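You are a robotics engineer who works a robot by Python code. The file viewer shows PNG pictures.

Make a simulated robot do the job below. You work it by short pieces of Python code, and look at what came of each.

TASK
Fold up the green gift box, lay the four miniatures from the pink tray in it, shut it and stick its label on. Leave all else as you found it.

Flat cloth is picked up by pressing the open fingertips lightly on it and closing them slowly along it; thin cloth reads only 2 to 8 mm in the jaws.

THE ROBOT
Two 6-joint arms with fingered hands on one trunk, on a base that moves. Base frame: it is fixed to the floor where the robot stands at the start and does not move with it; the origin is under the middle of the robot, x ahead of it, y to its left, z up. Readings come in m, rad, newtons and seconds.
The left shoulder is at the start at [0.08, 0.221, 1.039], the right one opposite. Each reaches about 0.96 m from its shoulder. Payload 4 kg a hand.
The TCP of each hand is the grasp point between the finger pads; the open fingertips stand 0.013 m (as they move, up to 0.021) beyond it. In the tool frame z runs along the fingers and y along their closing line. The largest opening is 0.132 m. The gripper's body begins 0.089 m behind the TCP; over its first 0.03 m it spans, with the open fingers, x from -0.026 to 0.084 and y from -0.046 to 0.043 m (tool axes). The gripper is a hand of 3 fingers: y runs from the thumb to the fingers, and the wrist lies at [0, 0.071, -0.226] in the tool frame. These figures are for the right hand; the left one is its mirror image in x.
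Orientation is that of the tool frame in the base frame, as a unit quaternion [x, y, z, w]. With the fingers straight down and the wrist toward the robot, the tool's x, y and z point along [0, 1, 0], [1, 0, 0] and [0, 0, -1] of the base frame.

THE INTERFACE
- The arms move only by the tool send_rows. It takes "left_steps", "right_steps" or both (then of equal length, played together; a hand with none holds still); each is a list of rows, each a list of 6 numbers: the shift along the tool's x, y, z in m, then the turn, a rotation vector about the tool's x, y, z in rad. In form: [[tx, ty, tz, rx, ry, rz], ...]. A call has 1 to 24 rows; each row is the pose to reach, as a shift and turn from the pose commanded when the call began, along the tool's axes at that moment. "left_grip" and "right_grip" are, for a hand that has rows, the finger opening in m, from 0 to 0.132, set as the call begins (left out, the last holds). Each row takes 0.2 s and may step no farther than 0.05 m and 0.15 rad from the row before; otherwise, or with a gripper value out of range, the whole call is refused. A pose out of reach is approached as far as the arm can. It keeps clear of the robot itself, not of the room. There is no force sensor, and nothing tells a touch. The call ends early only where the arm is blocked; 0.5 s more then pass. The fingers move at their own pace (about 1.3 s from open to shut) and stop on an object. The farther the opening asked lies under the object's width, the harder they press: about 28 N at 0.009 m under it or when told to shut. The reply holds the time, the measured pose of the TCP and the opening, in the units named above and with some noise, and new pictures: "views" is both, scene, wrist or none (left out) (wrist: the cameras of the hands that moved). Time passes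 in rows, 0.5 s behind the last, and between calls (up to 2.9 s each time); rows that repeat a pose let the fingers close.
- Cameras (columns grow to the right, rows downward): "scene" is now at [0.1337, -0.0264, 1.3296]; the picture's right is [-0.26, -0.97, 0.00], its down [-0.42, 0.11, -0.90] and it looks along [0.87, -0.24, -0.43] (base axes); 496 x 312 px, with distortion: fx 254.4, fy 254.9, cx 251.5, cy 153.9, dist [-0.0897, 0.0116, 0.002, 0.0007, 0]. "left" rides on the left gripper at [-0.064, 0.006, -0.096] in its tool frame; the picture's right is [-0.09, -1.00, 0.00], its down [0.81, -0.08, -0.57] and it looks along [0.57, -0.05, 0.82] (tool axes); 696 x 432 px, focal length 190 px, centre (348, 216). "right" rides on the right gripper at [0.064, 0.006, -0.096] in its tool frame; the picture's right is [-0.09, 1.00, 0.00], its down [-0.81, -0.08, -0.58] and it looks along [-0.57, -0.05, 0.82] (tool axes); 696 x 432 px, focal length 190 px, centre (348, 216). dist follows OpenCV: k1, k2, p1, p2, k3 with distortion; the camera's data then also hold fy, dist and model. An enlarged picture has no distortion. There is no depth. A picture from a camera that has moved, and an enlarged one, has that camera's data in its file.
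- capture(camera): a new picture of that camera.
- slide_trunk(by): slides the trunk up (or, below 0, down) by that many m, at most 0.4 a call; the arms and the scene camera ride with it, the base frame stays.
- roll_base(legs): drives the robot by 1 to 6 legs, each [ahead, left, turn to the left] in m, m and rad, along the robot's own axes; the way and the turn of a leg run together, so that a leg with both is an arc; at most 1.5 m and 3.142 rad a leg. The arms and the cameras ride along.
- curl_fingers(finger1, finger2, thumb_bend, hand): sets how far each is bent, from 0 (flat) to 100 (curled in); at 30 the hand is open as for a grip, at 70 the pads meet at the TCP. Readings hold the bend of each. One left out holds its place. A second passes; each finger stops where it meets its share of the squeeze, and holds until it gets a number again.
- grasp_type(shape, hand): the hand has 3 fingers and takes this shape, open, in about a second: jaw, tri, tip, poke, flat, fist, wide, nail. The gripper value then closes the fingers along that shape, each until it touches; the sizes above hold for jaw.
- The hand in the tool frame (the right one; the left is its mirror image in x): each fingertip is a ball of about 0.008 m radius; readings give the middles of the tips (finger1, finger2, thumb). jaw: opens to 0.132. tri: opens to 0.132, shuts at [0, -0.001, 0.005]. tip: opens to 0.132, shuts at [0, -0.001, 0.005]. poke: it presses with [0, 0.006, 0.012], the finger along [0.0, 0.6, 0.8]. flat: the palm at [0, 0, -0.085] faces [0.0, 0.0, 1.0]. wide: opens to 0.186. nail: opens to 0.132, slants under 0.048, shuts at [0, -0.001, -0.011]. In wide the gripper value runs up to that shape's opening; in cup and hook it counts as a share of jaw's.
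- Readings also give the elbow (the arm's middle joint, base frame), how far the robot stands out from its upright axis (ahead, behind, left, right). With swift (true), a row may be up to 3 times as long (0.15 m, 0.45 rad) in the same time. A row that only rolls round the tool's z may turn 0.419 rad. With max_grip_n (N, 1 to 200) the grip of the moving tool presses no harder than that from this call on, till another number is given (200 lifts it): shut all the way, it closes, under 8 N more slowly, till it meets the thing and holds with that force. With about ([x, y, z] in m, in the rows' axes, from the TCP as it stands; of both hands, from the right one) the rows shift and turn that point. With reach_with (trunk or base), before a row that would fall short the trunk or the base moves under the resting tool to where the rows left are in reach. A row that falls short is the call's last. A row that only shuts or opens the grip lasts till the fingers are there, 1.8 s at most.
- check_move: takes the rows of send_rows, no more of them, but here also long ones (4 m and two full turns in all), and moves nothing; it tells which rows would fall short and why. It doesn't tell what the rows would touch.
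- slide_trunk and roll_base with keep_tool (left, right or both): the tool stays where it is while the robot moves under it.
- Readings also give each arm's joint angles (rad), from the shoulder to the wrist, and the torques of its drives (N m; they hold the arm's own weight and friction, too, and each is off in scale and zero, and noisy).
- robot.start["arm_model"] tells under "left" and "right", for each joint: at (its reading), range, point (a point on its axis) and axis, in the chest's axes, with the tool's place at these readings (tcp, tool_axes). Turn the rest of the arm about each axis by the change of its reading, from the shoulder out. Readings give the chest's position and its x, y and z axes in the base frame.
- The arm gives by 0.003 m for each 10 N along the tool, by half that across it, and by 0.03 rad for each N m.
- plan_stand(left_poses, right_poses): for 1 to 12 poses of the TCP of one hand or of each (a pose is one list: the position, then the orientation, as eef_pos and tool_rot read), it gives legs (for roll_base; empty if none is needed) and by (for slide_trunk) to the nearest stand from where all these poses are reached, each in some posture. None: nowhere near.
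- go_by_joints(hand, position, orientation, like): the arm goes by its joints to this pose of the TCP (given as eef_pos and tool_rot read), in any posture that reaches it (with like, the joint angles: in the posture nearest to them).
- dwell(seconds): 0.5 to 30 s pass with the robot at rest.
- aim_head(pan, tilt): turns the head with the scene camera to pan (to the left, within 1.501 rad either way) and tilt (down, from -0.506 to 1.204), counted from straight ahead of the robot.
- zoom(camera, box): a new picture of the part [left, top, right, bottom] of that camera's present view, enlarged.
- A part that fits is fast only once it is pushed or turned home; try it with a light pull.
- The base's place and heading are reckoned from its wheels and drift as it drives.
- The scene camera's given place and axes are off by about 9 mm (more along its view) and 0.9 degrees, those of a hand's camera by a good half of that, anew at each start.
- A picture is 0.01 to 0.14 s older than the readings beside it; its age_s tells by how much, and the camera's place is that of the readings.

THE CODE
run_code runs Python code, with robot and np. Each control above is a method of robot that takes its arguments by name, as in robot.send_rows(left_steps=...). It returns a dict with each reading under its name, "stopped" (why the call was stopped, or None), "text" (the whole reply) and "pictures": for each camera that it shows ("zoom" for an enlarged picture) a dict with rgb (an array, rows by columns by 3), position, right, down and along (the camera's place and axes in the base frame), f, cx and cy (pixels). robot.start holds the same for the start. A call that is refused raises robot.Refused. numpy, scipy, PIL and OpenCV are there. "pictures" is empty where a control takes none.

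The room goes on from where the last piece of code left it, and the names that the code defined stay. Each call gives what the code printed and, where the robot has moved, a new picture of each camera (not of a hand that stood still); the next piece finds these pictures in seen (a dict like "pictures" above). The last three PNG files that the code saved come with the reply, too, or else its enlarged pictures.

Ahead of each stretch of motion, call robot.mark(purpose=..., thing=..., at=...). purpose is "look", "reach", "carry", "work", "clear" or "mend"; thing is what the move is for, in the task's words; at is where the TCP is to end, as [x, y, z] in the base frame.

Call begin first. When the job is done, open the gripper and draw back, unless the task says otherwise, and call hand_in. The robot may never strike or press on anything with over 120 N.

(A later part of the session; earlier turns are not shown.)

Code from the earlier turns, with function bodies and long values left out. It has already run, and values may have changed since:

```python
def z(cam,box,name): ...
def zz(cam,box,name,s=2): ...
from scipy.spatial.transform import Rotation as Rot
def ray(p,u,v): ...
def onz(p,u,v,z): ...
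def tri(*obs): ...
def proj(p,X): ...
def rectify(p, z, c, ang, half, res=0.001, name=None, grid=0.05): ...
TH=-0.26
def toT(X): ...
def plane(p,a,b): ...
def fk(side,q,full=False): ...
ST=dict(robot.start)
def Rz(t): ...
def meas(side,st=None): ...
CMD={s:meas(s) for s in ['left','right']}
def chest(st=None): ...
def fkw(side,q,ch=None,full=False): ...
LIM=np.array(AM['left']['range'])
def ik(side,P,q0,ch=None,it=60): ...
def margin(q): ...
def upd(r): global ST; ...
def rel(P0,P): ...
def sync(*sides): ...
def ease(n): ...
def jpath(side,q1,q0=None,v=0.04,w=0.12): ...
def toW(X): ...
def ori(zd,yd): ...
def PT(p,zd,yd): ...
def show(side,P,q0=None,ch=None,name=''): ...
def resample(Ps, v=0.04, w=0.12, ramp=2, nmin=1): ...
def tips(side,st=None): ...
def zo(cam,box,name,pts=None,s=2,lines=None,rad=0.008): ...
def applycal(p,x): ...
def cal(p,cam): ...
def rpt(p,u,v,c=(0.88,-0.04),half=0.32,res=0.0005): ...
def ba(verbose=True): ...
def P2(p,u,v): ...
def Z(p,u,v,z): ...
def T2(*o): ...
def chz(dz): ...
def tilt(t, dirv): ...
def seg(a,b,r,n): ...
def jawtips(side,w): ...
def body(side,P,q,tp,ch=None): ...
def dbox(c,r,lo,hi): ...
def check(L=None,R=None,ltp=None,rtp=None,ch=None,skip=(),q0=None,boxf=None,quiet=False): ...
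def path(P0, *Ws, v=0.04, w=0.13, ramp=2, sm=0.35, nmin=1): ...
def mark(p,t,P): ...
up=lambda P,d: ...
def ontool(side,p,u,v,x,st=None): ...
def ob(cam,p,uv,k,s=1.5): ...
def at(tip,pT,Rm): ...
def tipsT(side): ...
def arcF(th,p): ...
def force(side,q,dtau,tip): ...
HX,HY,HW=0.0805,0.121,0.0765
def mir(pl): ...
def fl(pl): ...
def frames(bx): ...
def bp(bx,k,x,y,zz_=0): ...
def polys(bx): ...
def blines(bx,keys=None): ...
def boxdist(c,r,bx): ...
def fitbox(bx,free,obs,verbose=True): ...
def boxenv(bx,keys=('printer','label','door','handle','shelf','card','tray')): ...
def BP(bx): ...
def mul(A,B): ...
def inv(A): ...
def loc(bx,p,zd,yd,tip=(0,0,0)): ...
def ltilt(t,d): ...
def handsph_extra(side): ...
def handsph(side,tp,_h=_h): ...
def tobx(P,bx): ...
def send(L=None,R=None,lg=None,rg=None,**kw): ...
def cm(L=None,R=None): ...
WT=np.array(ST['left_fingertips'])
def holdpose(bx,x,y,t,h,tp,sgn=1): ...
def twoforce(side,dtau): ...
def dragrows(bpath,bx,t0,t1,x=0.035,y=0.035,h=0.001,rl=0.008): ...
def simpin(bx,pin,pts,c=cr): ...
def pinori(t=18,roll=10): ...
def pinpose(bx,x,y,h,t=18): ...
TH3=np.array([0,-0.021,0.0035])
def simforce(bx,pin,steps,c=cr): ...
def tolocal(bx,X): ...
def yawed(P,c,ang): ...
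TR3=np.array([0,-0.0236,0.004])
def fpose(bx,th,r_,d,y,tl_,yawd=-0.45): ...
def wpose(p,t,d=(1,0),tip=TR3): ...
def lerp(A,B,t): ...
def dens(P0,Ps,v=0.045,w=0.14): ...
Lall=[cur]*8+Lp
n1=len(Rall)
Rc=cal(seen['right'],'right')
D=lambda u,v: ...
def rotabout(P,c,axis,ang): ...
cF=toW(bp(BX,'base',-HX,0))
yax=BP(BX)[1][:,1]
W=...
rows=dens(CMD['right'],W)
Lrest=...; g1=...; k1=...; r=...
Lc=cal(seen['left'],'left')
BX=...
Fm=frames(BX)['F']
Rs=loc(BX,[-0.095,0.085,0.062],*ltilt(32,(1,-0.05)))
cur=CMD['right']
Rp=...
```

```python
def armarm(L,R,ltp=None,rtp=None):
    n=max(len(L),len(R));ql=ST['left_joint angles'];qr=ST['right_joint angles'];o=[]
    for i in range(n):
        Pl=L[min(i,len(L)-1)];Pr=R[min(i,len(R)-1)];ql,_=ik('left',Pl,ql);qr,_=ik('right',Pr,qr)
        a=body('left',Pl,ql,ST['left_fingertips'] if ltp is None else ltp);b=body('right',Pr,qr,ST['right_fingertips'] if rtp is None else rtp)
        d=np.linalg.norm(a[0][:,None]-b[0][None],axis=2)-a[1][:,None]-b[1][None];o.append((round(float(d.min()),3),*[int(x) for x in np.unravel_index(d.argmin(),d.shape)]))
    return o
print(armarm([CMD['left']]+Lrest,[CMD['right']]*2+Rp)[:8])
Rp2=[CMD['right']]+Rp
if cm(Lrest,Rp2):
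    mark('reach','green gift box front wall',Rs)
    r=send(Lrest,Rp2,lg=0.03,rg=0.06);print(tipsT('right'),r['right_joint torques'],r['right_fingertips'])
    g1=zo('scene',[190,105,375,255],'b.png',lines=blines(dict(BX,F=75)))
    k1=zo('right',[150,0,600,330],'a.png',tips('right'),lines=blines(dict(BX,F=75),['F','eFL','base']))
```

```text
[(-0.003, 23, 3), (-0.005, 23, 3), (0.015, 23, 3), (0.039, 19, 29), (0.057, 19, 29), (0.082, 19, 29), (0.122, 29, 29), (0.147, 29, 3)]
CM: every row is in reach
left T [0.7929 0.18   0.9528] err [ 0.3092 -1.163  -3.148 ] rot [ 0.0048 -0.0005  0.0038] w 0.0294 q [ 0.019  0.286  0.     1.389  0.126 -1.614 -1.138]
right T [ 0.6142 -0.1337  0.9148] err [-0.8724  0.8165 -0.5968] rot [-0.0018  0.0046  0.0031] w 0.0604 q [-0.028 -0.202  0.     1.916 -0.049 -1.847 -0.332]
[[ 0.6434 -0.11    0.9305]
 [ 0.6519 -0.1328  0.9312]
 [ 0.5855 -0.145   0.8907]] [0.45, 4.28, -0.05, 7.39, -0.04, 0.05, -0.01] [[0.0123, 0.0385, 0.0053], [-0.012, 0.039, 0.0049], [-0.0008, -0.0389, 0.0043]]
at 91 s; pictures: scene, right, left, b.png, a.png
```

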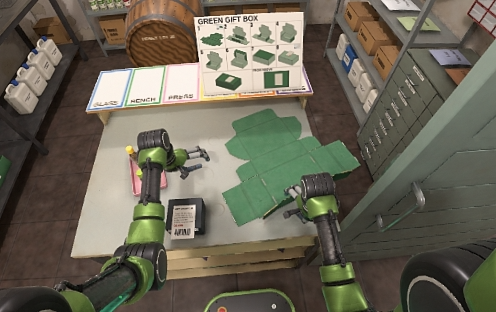

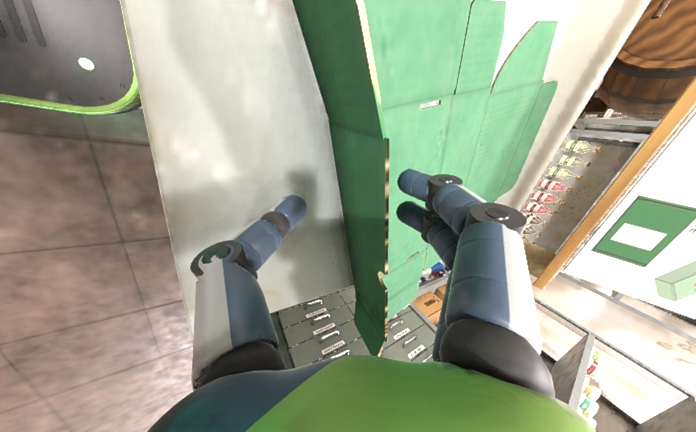

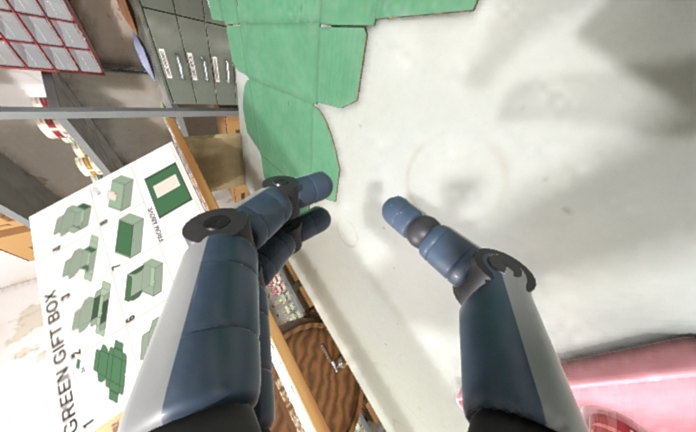

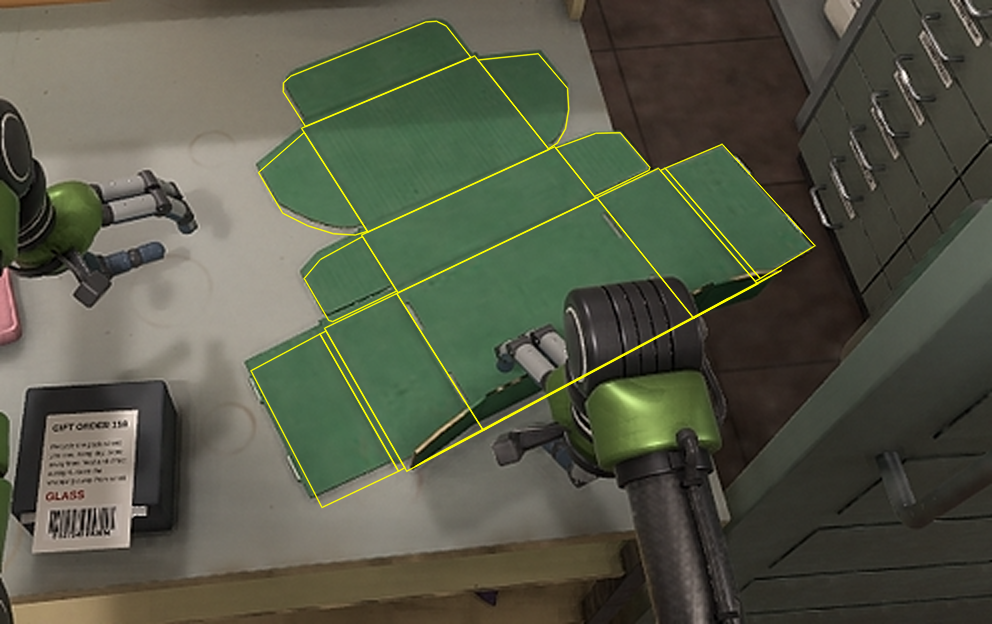

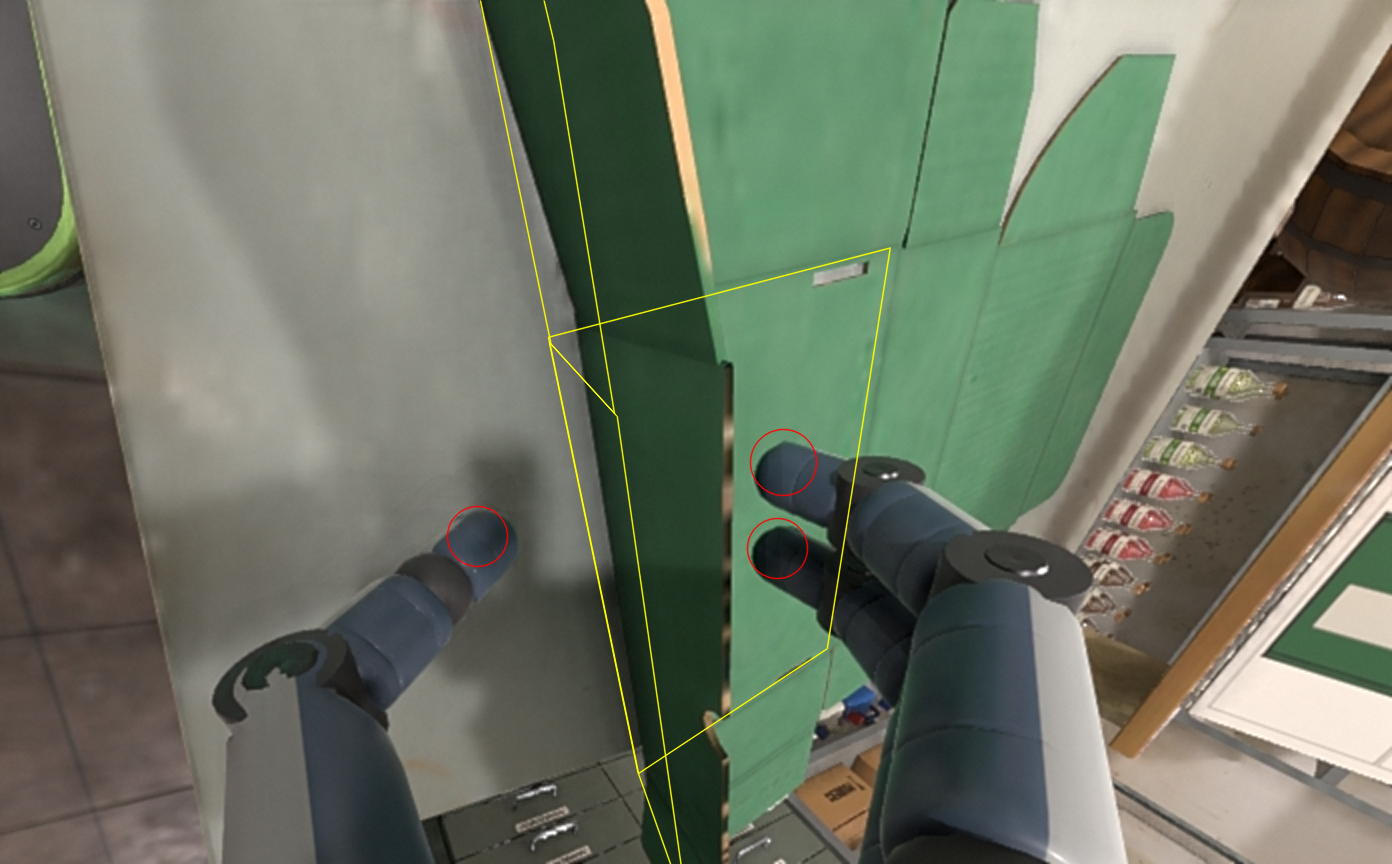

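```python
BX=fitbox(dict(BX,F=88,eFL=-8,eFR=-8),['a','b','yaw','F','eFL','eFR'],[(k1,(905,246),'base',(0.0805,0.12)),(k1,(867,268),'base',(0.058,0.1165)),(k1,(814,280),'base',(0.0256,0.1165)),(k1,(733,364),'F',(-0.157,0.1195)),(k1,(722,715),'F',(-0.157,0.011)),(k1,(1120,56),'wL',(0.219,0.179)),(g1,(245,362),'Li',(0.0735,0.283)),(g1,(313,496),'Li',(-0.0735,0.283)),(g1,(815,246),'Ri',(-0.0735,-0.283)),(g1,(722,144),'Ri',(0.0735,-0.283)),(g1,(256,166),'wL',(0.278,0.179)),(g1,(541,50),'wR',(0.278,-0.179)),(g1,(415,455),'eFL',(-0.139,0.194)),(g1,(769,271),'eFR',(-0.139,-0.194))])
k1=zo('right',[150,0,600,330],'a.png',tips('right'),lines=blines(BX))
```

```text
{'a': 0.74, 'b': -0.1723, 'yaw': 0.3712, 'z': 0.8534, 'F': 87.0349, 'eFL': -11.3091, 'eFR': -6.9098} res mm [-1.5  0.2 -0.4 -2.2 -1.2 -1.6 -1.4 -0.4  0.5 -0.3 -1.  -0.9 -0.4 -2.1 -1.7  0.5 -3.2  1.5 -0.   0.5  2.1 -2.4 -0.9  1.2  2.6 -2.2  5.4 -3.4]
at 91 s; pictures: a.png
```

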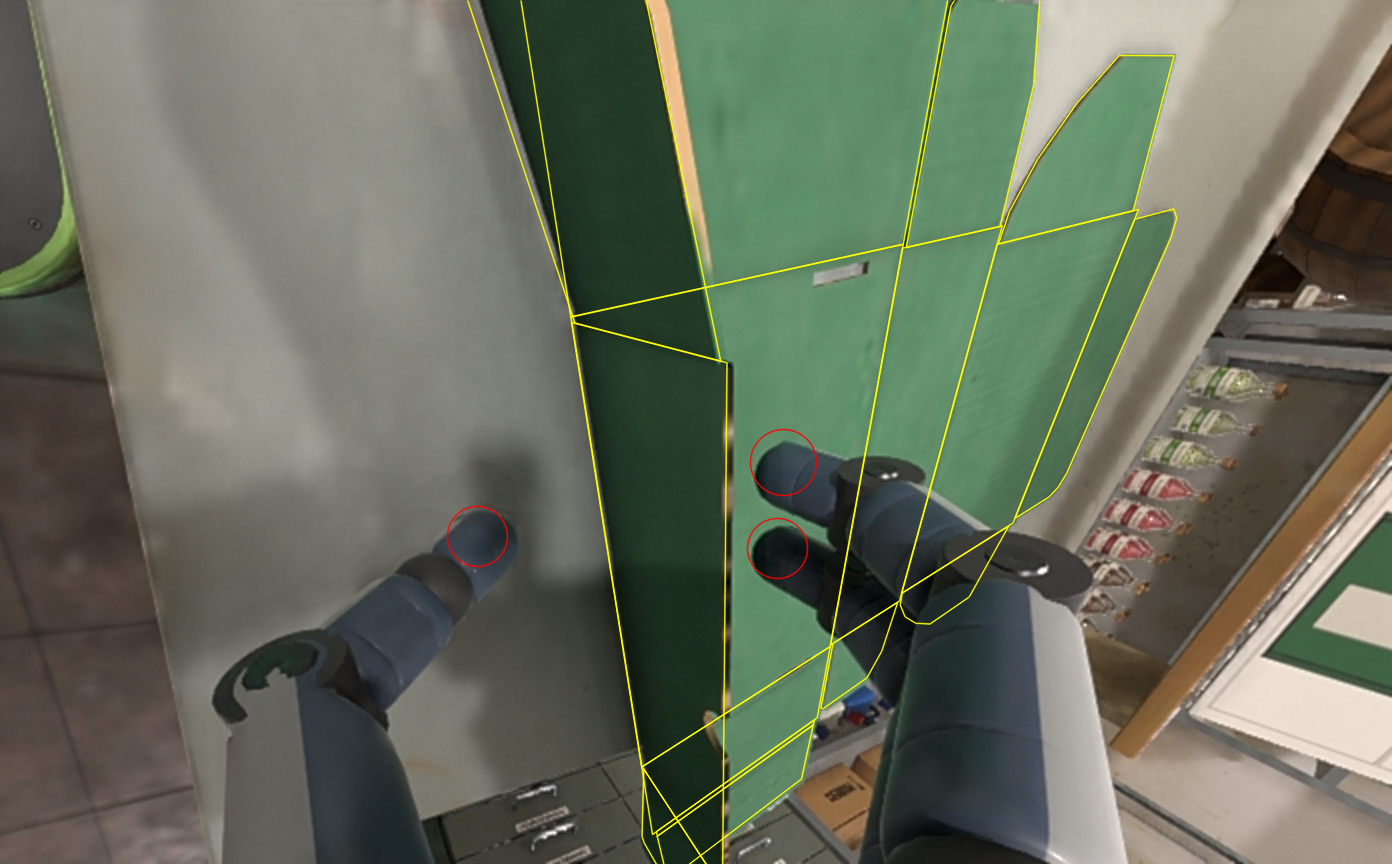

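```python
_check=check
def check(*a,**k): return _check(*a,**k)
def Fpinch(bx,y=0.085,h=0.058,t=33):
    p=tolocal(bx,bp(bx,'F',-HX-h,y));return loc(bx,p+[-0.001,0,0],*ltilt(t,(1,0)),tip=(0,0,0.004))
def wingpose(bx,th,r_=0.18,y=0.158,d=0.0115,tip=None,beta=48,rate=0.65,tl0=48):
    t=np.radians(th);tip=TH3 if tip is None else tip
    p=np.array([HX+r_*np.cos(t)+d*np.sin(t),y,r_*np.sin(t)-d*np.cos(t)])
    s=min(1,th/90);tl_=np.radians(tl0+(90-beta-tl0)*s);z=np.array([0,-np.sin(tl_),-np.cos(tl_)])
    t1=min(t,np.pi/2);n=np.array([-np.sin(t1),0,np.cos(t1)])
    Ry=Rot.from_rotvec([0,-rate*max(0,t-np.pi/2),0]).as_matrix()
    return loc(bx,p,Ry@z,Ry@n,tip=tip)
for psi,a,b in [(22,0.672,-0.128),(10,0.685,-0.122)]:
    B3=dict(BX,a=a,b=b,yaw=np.radians(psi));print('---',psi,boxenv(B3),[boxenv(dict(B3,B=t),('shelf',)) for t in (24,28)],boxenv(dict(B3,B=150),('door','handle')))
    ths=np.arange(8,153,8);WP=[wingpose(B3,t) if t<=90 else wingpose(B3,t,d=0.0015,tip=(0,0,0.004)) for t in ths]
    q=ST['left_joint angles']
    for t,P in list(zip(ths,WP))[::3]: q=show('left',P,q0=q,name=str(t))
    check(WP,None,ltp=jawtips('left',0.01),boxf=lambda i:dict(B3,B=ths[i]))
    P=Fpinch(B3);show('right',P,q0=ST['right_joint angles']);show('right',up(P,0.055),q0=ST['right_joint angles'])
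```

```text
--- 22 {'printer': 0.021, 'label': 0.079, 'door': 0.082, 'handle': 0.058, 'shelf': 0.132, 'card': 0.148, 'tray': 0.183} [{'shelf': 0.023}, {'shelf': 0.03}] {'door': 0.045, 'handle': 0.058}
8 left q [-0.12  0.55  0.    0.78  0.07 -1.15 -1.22] err 0.0000 marg 0.74 elbow [0.478 0.25  1.208] wrist [0.798 0.21  1.088]
32 left q [-0.17  0.3   0.    1.34 -0.05 -1.15 -1.54] err 0.0000 marg 0.85 elbow [0.397 0.254 1.162] wrist [0.735 0.193 1.148]
56 left q [-0.23  0.12  0.    1.7  -0.07 -1.08 -1.82] err 0.0000 marg 0.86 elbow [0.332 0.26  1.141] wrist [0.663 0.181 1.188]
80 left q [-0.32 -0.06  0.    1.95 -0.07 -0.99 -2.03] err 0.0000 marg 0.62 elbow [0.268 0.274 1.132] wrist [0.587 0.167 1.205]
104 left q [-0.51 -0.25  0.    2.07 -0.36 -0.78 -1.91] err 0.0000 marg 0.49 elbow [0.205 0.306 1.136] wrist [0.501 0.139 1.186]
128 left q [-0.87 -0.39  0.    2.   -1.16 -0.75 -1.22] err 0.0000 marg 0.57 elbow [0.183 0.363 1.148] wrist [0.403 0.099 1.122]
152 left q [-1.21 -0.37  0.    1.69 -1.69 -1.07 -0.76] err 0.0000 marg 0.66 elbow [0.218 0.372 1.145] wrist [0.331 0.07  1.024]
left n 19 ikerr 0.0000 marg 0.49 step 0.61 qend [-1.21 -0.37  0.    1.69 -1.69 -1.07 -0.76] {'table': (0.012, 0)}
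   box {'F': (0.019, 18, 15), 'eFL': (-0.006, 18, 6), 'lid': (0.012, 1, 15), 'wL': (-0.006, 1, 21)}
arm-arm 0.051 row 16
 right q [-0.23 -0.34  0.    2.02 -0.02 -1.8  -0.16] err 0.0000 marg 0.20 elbow [ 0.165 -0.182  1.142] wrist [ 0.501 -0.106  1.142]
 right q [-0.23 -0.32  0.    2.17 -0.02 -1.97 -0.17] err 0.0000 marg 0.04 elbow [ 0.17  -0.181  1.141] wrist [ 0.501 -0.106  1.197]
--- 10 {'printer': 0.021, 'label': 0.081, 'door': 0.057, 'handle': 0.047, 'shelf': 0.132, 'card': 0.147, 'tray': 0.156} [{'shelf': 0.011}, {'shelf': 0.015}] {'door': 0.057, 'handle': 0.047}
8 left q [-0.15  0.89  0.    0.19  0.1  -0.92 -1.43] err 0.0442 marg 0.15 elbow [0.565 0.23  1.304] wrist [0.846 0.187 1.11 ]
32 left q [ 0.03  2.16  0.    0.03  1.98 -0.9  -3.  ] err 1.2070 marg 0.00 elbow [0.542 0.288 1.75 ] wrist [0.84  0.297 1.921]
56 left q [ 0.13  2.16  0.    0.03  1.1  -1.69 -3.  ] err 0.8600 marg 0.00 elbow [0.54  0.314 1.75 ] wrist [0.836 0.351 1.921]
80 left q [ 0.12  2.16  0.    0.03  2.15 -1.6  -3.  ] err 1.0866 marg 0.00 elbow [0.54  0.313 1.75 ] wrist [0.837 0.349 1.921]
104 left q [ 0.12  2.16  0.    0.03  1.23 -1.07 -3.  ] err 0.8821 marg 0.00 elbow [0.54  0.312 1.75 ] wrist [0.837 0.346 1.921]
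128 left q [ 0.15  2.16  0.    0.03  1.68 -2.01 -3.  ] err 0.9787 marg 0.00 elbow [0.539 0.323 1.75 ] wrist [0.834 0.368 1.921]
152 left q [ 0.14  2.16  0.    0.03  1.89 -1.02 -3.  ] err 1.1579 marg 0.00 elbow [0.539 0.319 1.75 ] wrist [0.835 0.359 1.921]
left n 19 ikerr 1.2363 marg 0.00 step 1.78 qend [ 0.18  2.16  0.    0.03  1.27 -1.89 -3.  ] {'table': (0.012, 0), 'printer': (0.046, 18)}
   box {'F': (0.019, 18, 15), 'eFL': (-0.006, 18, 6), 'lid': (0.012, 1, 15), 'wL': (-0.006, 1, 21)}
arm-arm 0.086 row 17
 right q [-0.35 -0.25  0.    1.95  0.02 -1.82  0.18] err 0.0000 marg 0.19 elbow [ 0.199 -0.182  1.136] wrist [ 0.522 -0.064  1.142]
 right q [-0.35 -0.24  0.    2.1   0.02 -1.98  0.18] err 0.0000 marg 0.02 elbow [ 0.204 -0.18   1.135] wrist [ 0.522 -0.064  1.197]
at 91 s; pictures: none, as the robot has not moved
```

```python
p=zo('scene',[0,0,496,312],'s.png',lines=blines(BX))
```

```text
at 91 s; pictures: s.png
```

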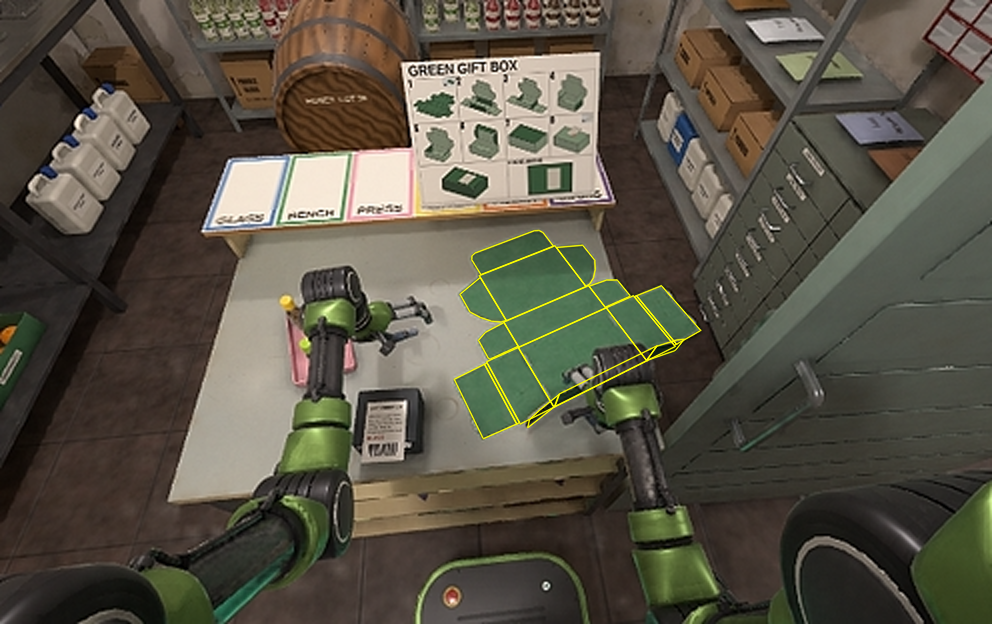

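```python
p=zo('scene',[200,20,310,110],'card.png')
p=zo('scene',[215,100,365,230],'s.png',lines=blines(BX))
print(WT,TR3,TH3)
print(LIM)
```

```text
[[-0.0124  0.1022 -0.0129]
 [ 0.0124  0.1023 -0.013 ]
 [ 0.0001 -0.1029 -0.0153]] [ 0.     -0.0236  0.004 ] [ 0.     -0.021   0.0035]
[[-1.8675  1.8675]
 [-1.1519  2.1642]
 [ 0.      0.    ]
 [ 0.0349  2.5656]
 [-2.8623  2.8623]
 [-2.0071  2.0071]
 [-3.002   3.002 ]]
at 91 s; pictures: card.png, s.png
```

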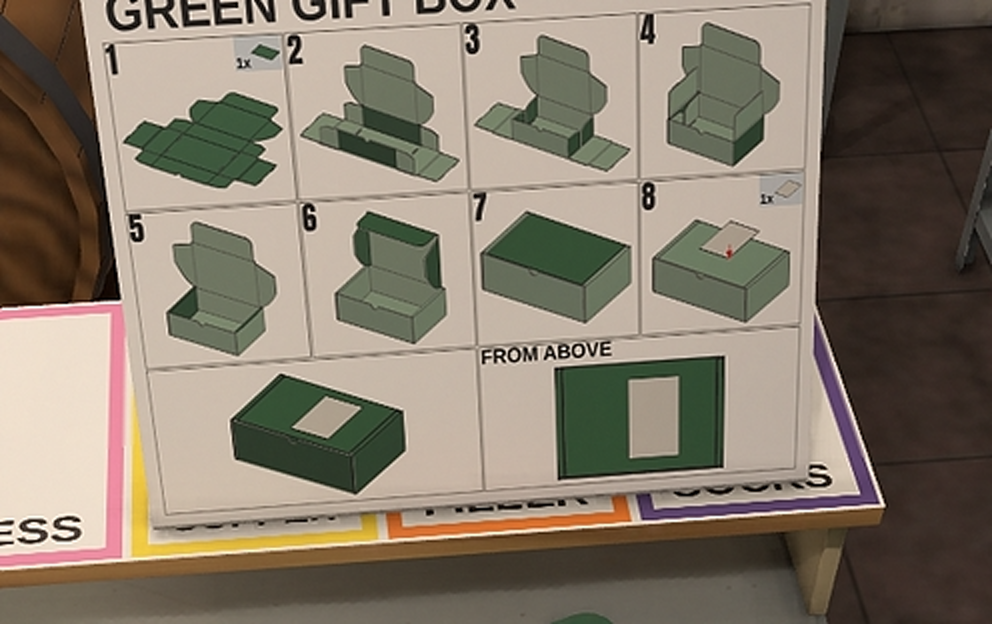

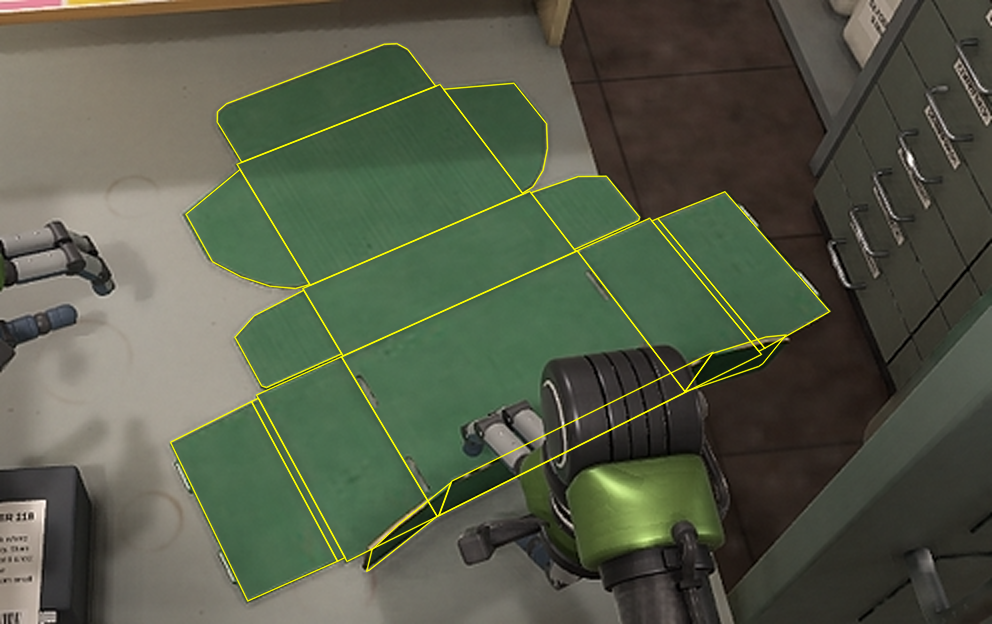

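```python
sync()
B3=dict(BX,a=0.668,b=-0.126,yaw=np.radians(23))
print(boxenv(B3))
G0=Fpinch(BX,t=34)
G1=Fpinch(B3,t=36)
G1=(G1[0]+Rz(TH+B3['yaw'])@np.array([-0.012,0,0]),G1[1])
ax=Rz(TH+B3['yaw'])@np.array([1,0,0.])
G2=rotabout(up(G1,0.05),up(G1,0.05)[0],ax,np.radians(6))
for nm,P in (('G0',G0),('G1',G1),('G2',G2)): show('right',P,ST['right_joint angles'],name=nm);print(toT(P[0]))
W0=wingpose(B3,0,y=0.215,d=-0.008)
W1=wingpose(B3,0,y=0.158,d=-0.008)
for nm,P in (('W0',W0),('W1',W1),('W8',wingpose(B3,8))): show('left',P,ST['left_joint angles'],name=nm);print(toT(P[0]))
R1=path(CMD['right'],G0,nmin=3)
R2=path(G0,up(lerp(G0,G1,0.4),0.02),G2,v=0.025)
L2=path(CMD['left'],W0,v=0.025,nmin=len(R2))
Q=check(L2,R2,boxf=B3)
print(toT(CMD['left'][0]),tipsT('left'),tipsT('right'))
print([tolocal(BX,x) for x in tipsT('right')])
```

```text
{'printer': 0.02, 'label': 0.078, 'door': 0.082, 'handle': 0.06, 'shelf': 0.132, 'card': 0.149, 'tray': 0.178}
G0 right q [-0.05 -0.18  0.    1.88 -0.04 -1.8  -0.33] err 0.0000 marg 0.20 elbow [ 0.222 -0.164  1.133] wrist [ 0.565 -0.149  1.141]
[ 0.6283 -0.1245  0.9146]
G1 right q [-0.21 -0.41  0.    2.06 -0.01 -1.72 -0.2 ] err 0.0000 marg 0.29 elbow [ 0.138 -0.186  1.15 ] wrist [ 0.474 -0.116  1.139]
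[ 0.5438 -0.0864  0.9146]
G2 right q [-0.11 -0.39  0.    2.19  0.08 -1.89 -0.27] err 0.0000 marg 0.11 elbow [ 0.144 -0.174  1.148] wrist [ 0.484 -0.137  1.187]
[ 0.5438 -0.0864  0.9646]
W0 left q [-0.01  0.46  0.    0.9   0.13 -1.31 -1.19] err 0.0000 marg 0.70 elbow [0.455 0.277 1.191] wrist [0.781 0.274 1.083]
[0.8283 0.1632 0.8793]
W1 left q [-0.1   0.58  0.    0.71  0.13 -1.22 -1.11] err 0.0000 marg 0.67 elbow [0.488 0.255 1.215] wrist [0.804 0.222 1.083]
[0.8505 0.1107 0.8793]
W8 left q [-0.12  0.5   0.    0.86  0.06 -1.18 -1.2 ] err 0.0000 marg 0.82 elbow [0.464 0.253 1.198] wrist [0.788 0.214 1.088]
[0.8467 0.1092 0.8846]
left n 7 ikerr 0.0000 marg 0.41 step 0.10 qend [-0.01  0.46  0.    0.9   0.13 -1.31 -1.19] {'table': (0.001, 6), 'printer': (0.058, 5)}
   box {}
right n 7 ikerr 0.0000 marg 0.11 step 0.07 qend [-0.11 -0.39  0.    2.19  0.08 -1.89 -0.27] {'table': (0.034, 0)}
   box {'F': (-0.008, 0, 22)}
arm-arm 0.265 row 6
[0.7929 0.18   0.9528] [[0.7906 0.1576 0.967 ]
 [0.8121 0.1683 0.9663]
 [0.7875 0.1928 0.9332]] [[ 0.6434 -0.11    0.9305]
 [ 0.6519 -0.1328  0.9312]
 [ 0.5855 -0.145   0.8907]]
[array([-0.0674,  0.0931,  0.0771]), array([-0.0677,  0.0688,  0.0778]), array([-0.134 ,  0.0815,  0.0373])]
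at 91 s; pictures: none, as the robot has not moved
```

```python
G0=Fpinch(BX,t=31)
G1=Fpinch(B3,t=34);G1=(G1[0]+Rz(TH+B3['yaw'])@np.array([-0.010,0,0]),G1[1])
G2=rotabout(up(G1,0.045),up(G1,0.045)[0],ax,np.radians(6))
W0=wingpose(B3,0,y=0.225,d=-0.014)
R1=path(CMD['right'],G0,nmin=4)
mark('reach','green gift box (front wall)',G0)
r=send(R=R1,rg=0.0,max_grip_n=12)
print(ST['right_fingertips'],[tolocal(BX,x) for x in tipsT('right')])
p=zo('scene',[215,100,365,230],'s.png',lines=blines(BX))
```

```text
right T [ 0.629  -0.1255  0.9163] err [ 0.5208 -1.0412  1.5521] rot [ 0.0029 -0.0051  0.0011] w 0.0253 q [-0.051 -0.155  0.     1.876 -0.049 -1.862 -0.335]
[[0.012, 0.0196, 0.0064], [-0.0125, 0.0222, 0.0052], [-0.0002, -0.0223, 0.0047]] [array([-0.0664,  0.0959,  0.0676]), array([-0.0648,  0.0713,  0.07  ]), array([-0.1031,  0.0837,  0.0473])]
at 93 s; pictures: scene, right, s.png
```

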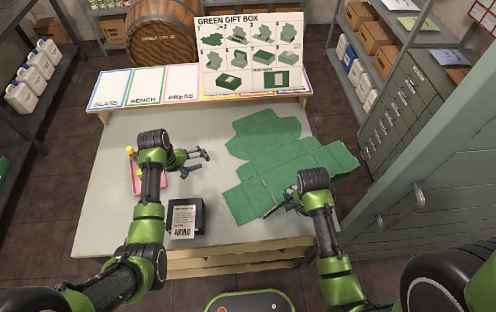

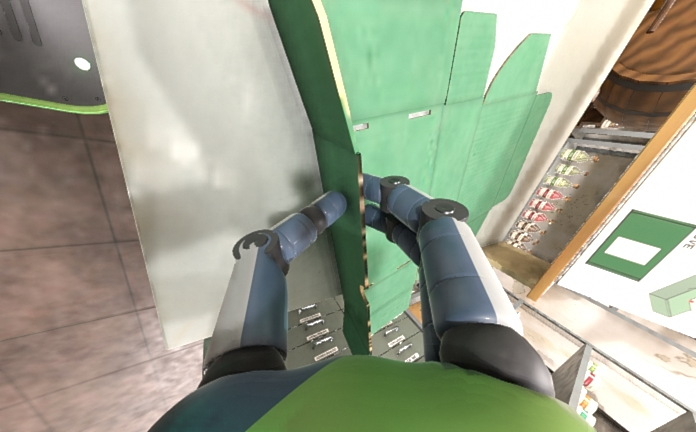

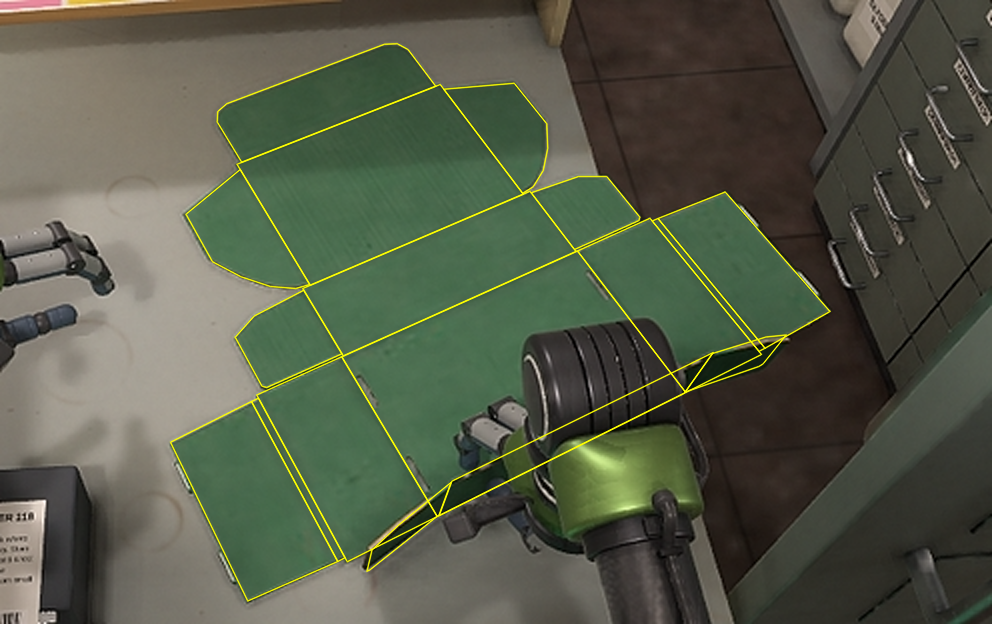

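```python
r=robot.capture(camera='right')
print(r['text'][:900])
p=zo('right',[250,130,470,290],'r.png')
```

```text
taken
at 93 s; pictures: r.png
```

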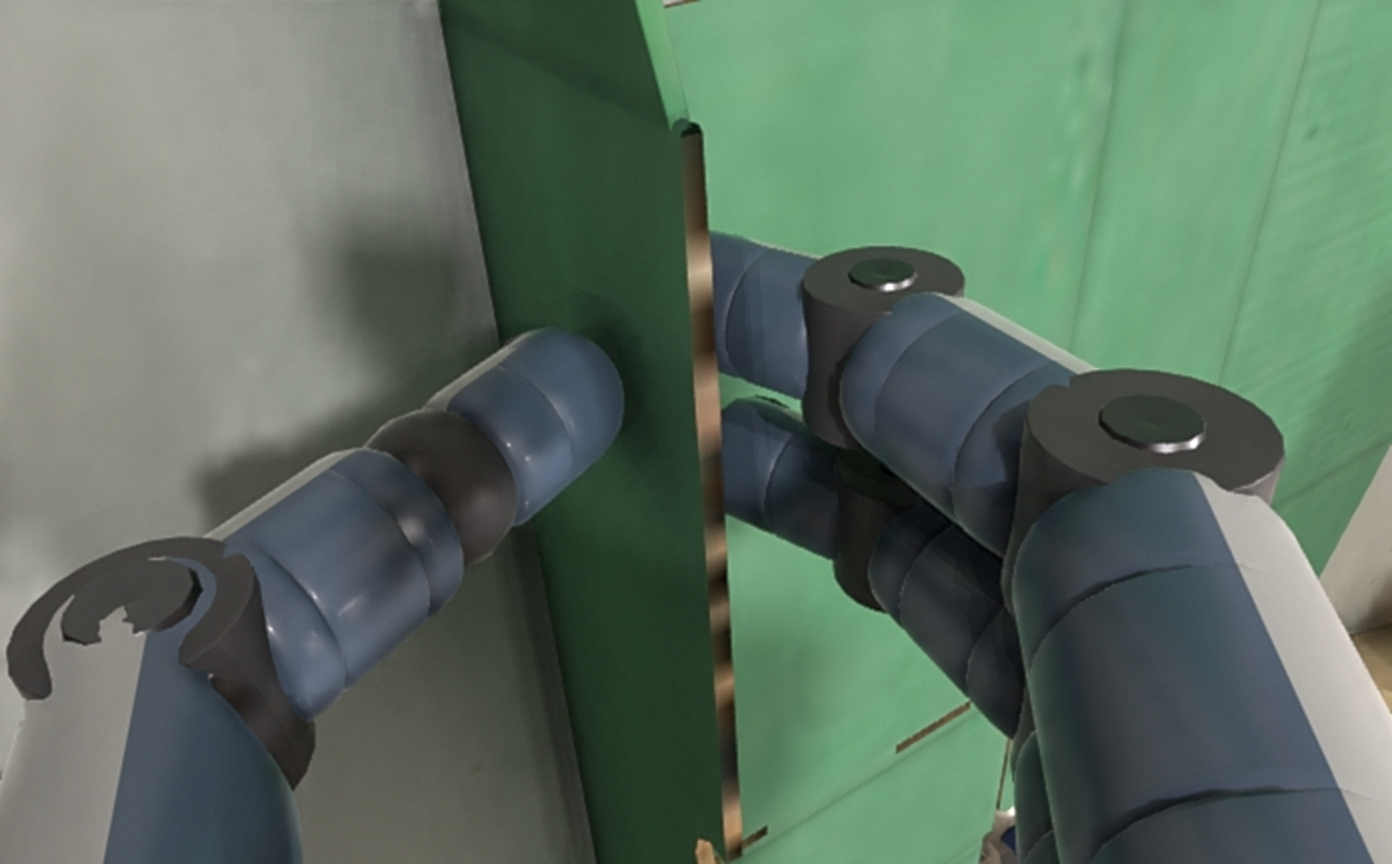

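```python
r=upd(robot.dwell(seconds=0.5))
print(ST['right_width'],ST['right_fingertips'],[tolocal(BX,x) for x in tipsT('right')],ST['right_joint torques'])
p=zo('scene',[215,100,365,230],'s.png',lines=blines(BX))
```

```text
0.0005 [[0.0117, 0.0066, 0.0061], [-0.0115, 0.0071, 0.0062], [0.0001, -0.0104, 0.004]] [array([-0.0778,  0.0955,  0.0609]), array([-0.0773,  0.0723,  0.0611]), array([-0.0934,  0.0839,  0.0539])] [0.22, 4.97, -0.07, 8.23, -0.16, 0.11, 0.03]
at 93 s; pictures: scene, right, s.png
```

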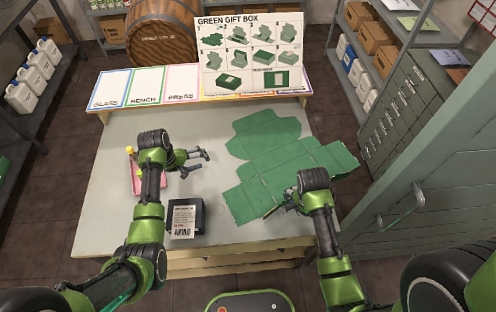

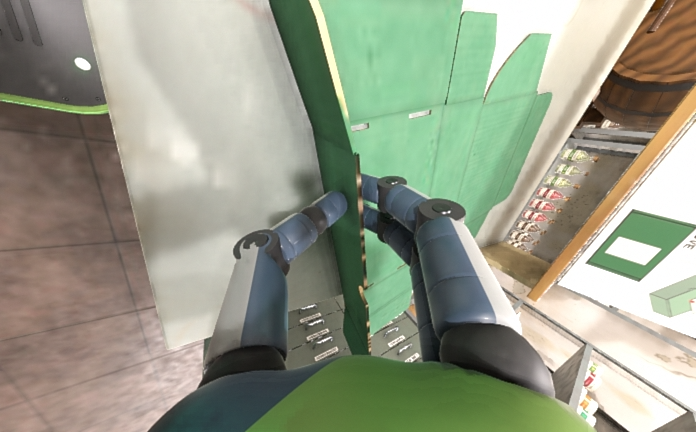

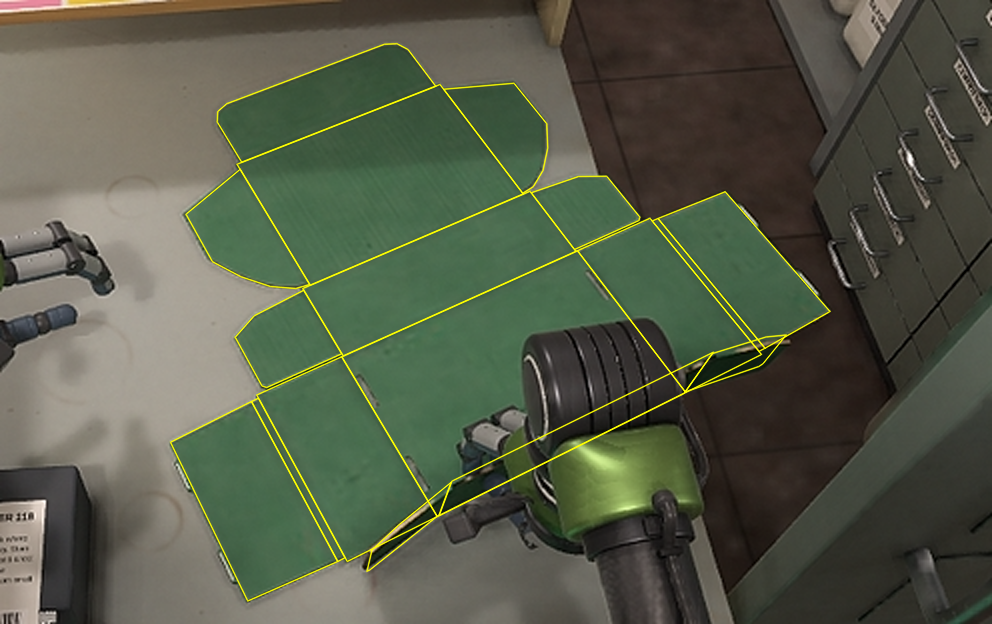

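```python
R2=path(G0,up(lerp(G0,G1,0.4),0.02),G2,v=0.02)
L2=path(CMD['left'],W0,v=0.025,nmin=len(R2))
Q=check(L2,R2)
if cm(L2,R2):
    mark('carry','green gift box blank',G2)
    r=send(L2,R2)
    print(ST['right_width'],ST['right_fingertips'])
    p=zo('scene',[190,110,350,250],'s.png',lines=blines(B3))
```

```text
left n 8 ikerr 0.0000 marg 0.41 step 0.08 qend [ 0.01  0.44  0.    0.95  0.13 -1.34 -1.2 ] {'table': (0.007, 7), 'printer': (0.057, 7)}
right n 8 ikerr 0.0000 marg 0.08 step 0.06 qend [-0.12 -0.37  0.    2.16  0.08 -1.93 -0.27] {'table': (0.05, 0)}
arm-arm 0.266 row 7
CM: every row is in reach
left T [0.8252 0.1711 0.8874] err [ 0.8007 -1.2781  2.0552] rot [-0.0069 -0.0022 -0.0026] w 0.0294 q [ 0.01   0.433  0.     0.974  0.14  -1.351 -1.21 ]
right T [ 0.5464 -0.0868  0.9609] err [ 0.6255 -1.2004  1.2647] rot [ 0.0005 -0.0045  0.0001] w 0.0 q [-0.108 -0.374  0.     2.171  0.077 -1.923 -0.279]
0.0 [[0.0117, 0.0066, 0.0061], [-0.012, 0.0065, 0.005], [0.0007, -0.0084, 0.0044]]
at 96 s; pictures: scene, right, left, s.png
```

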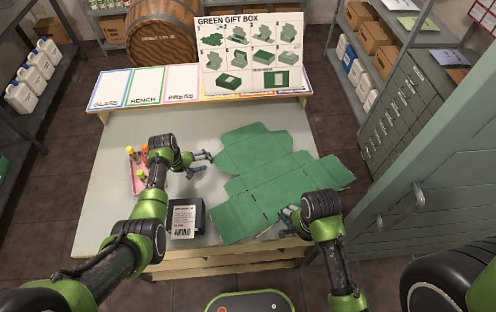

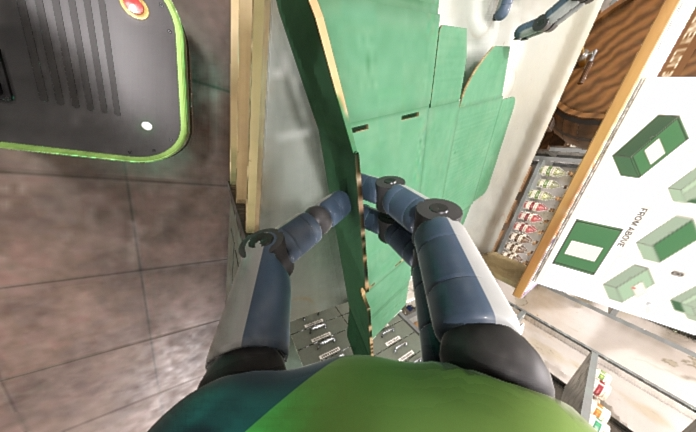

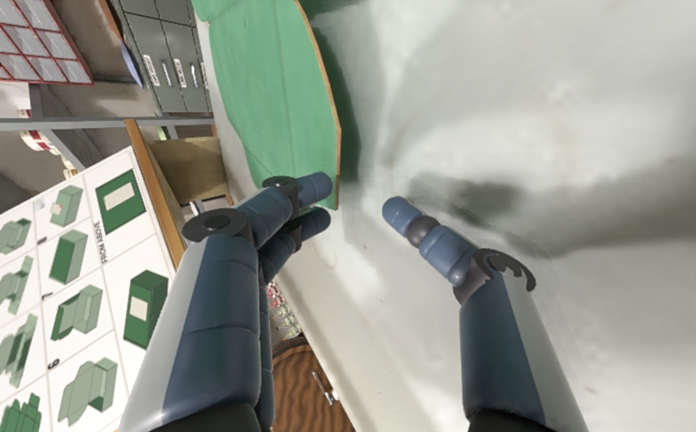

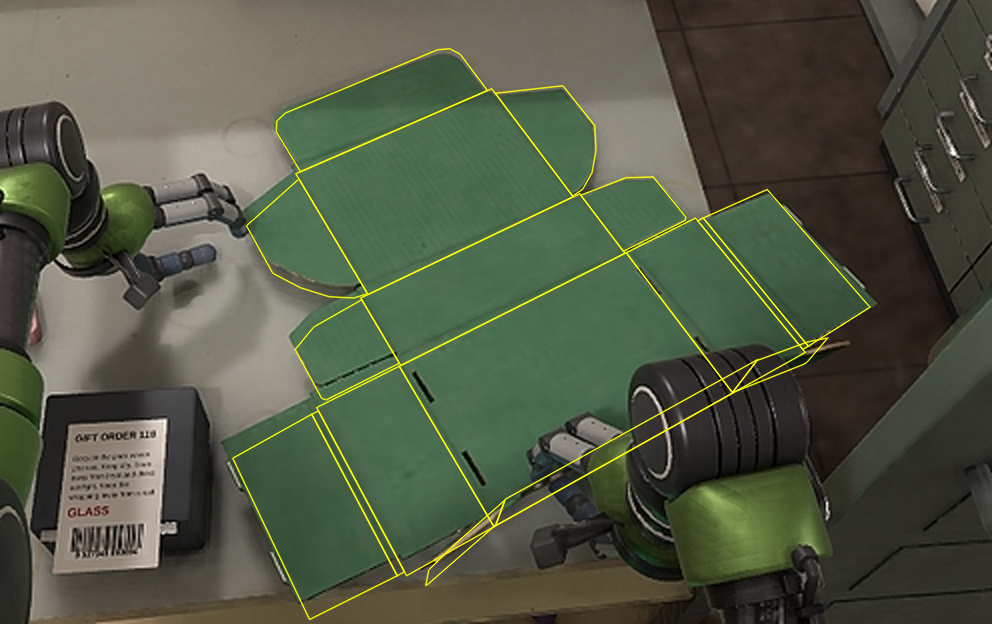

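```python
ps=zo('scene',[210,135,270,185],'s.png')
pl=zo('left',[250,60,450,240],'l.png')
pr=zo('right',[400,0,600,140],'r.png')
```

```text
at 96 s; pictures: s.png, l.png, r.png
```

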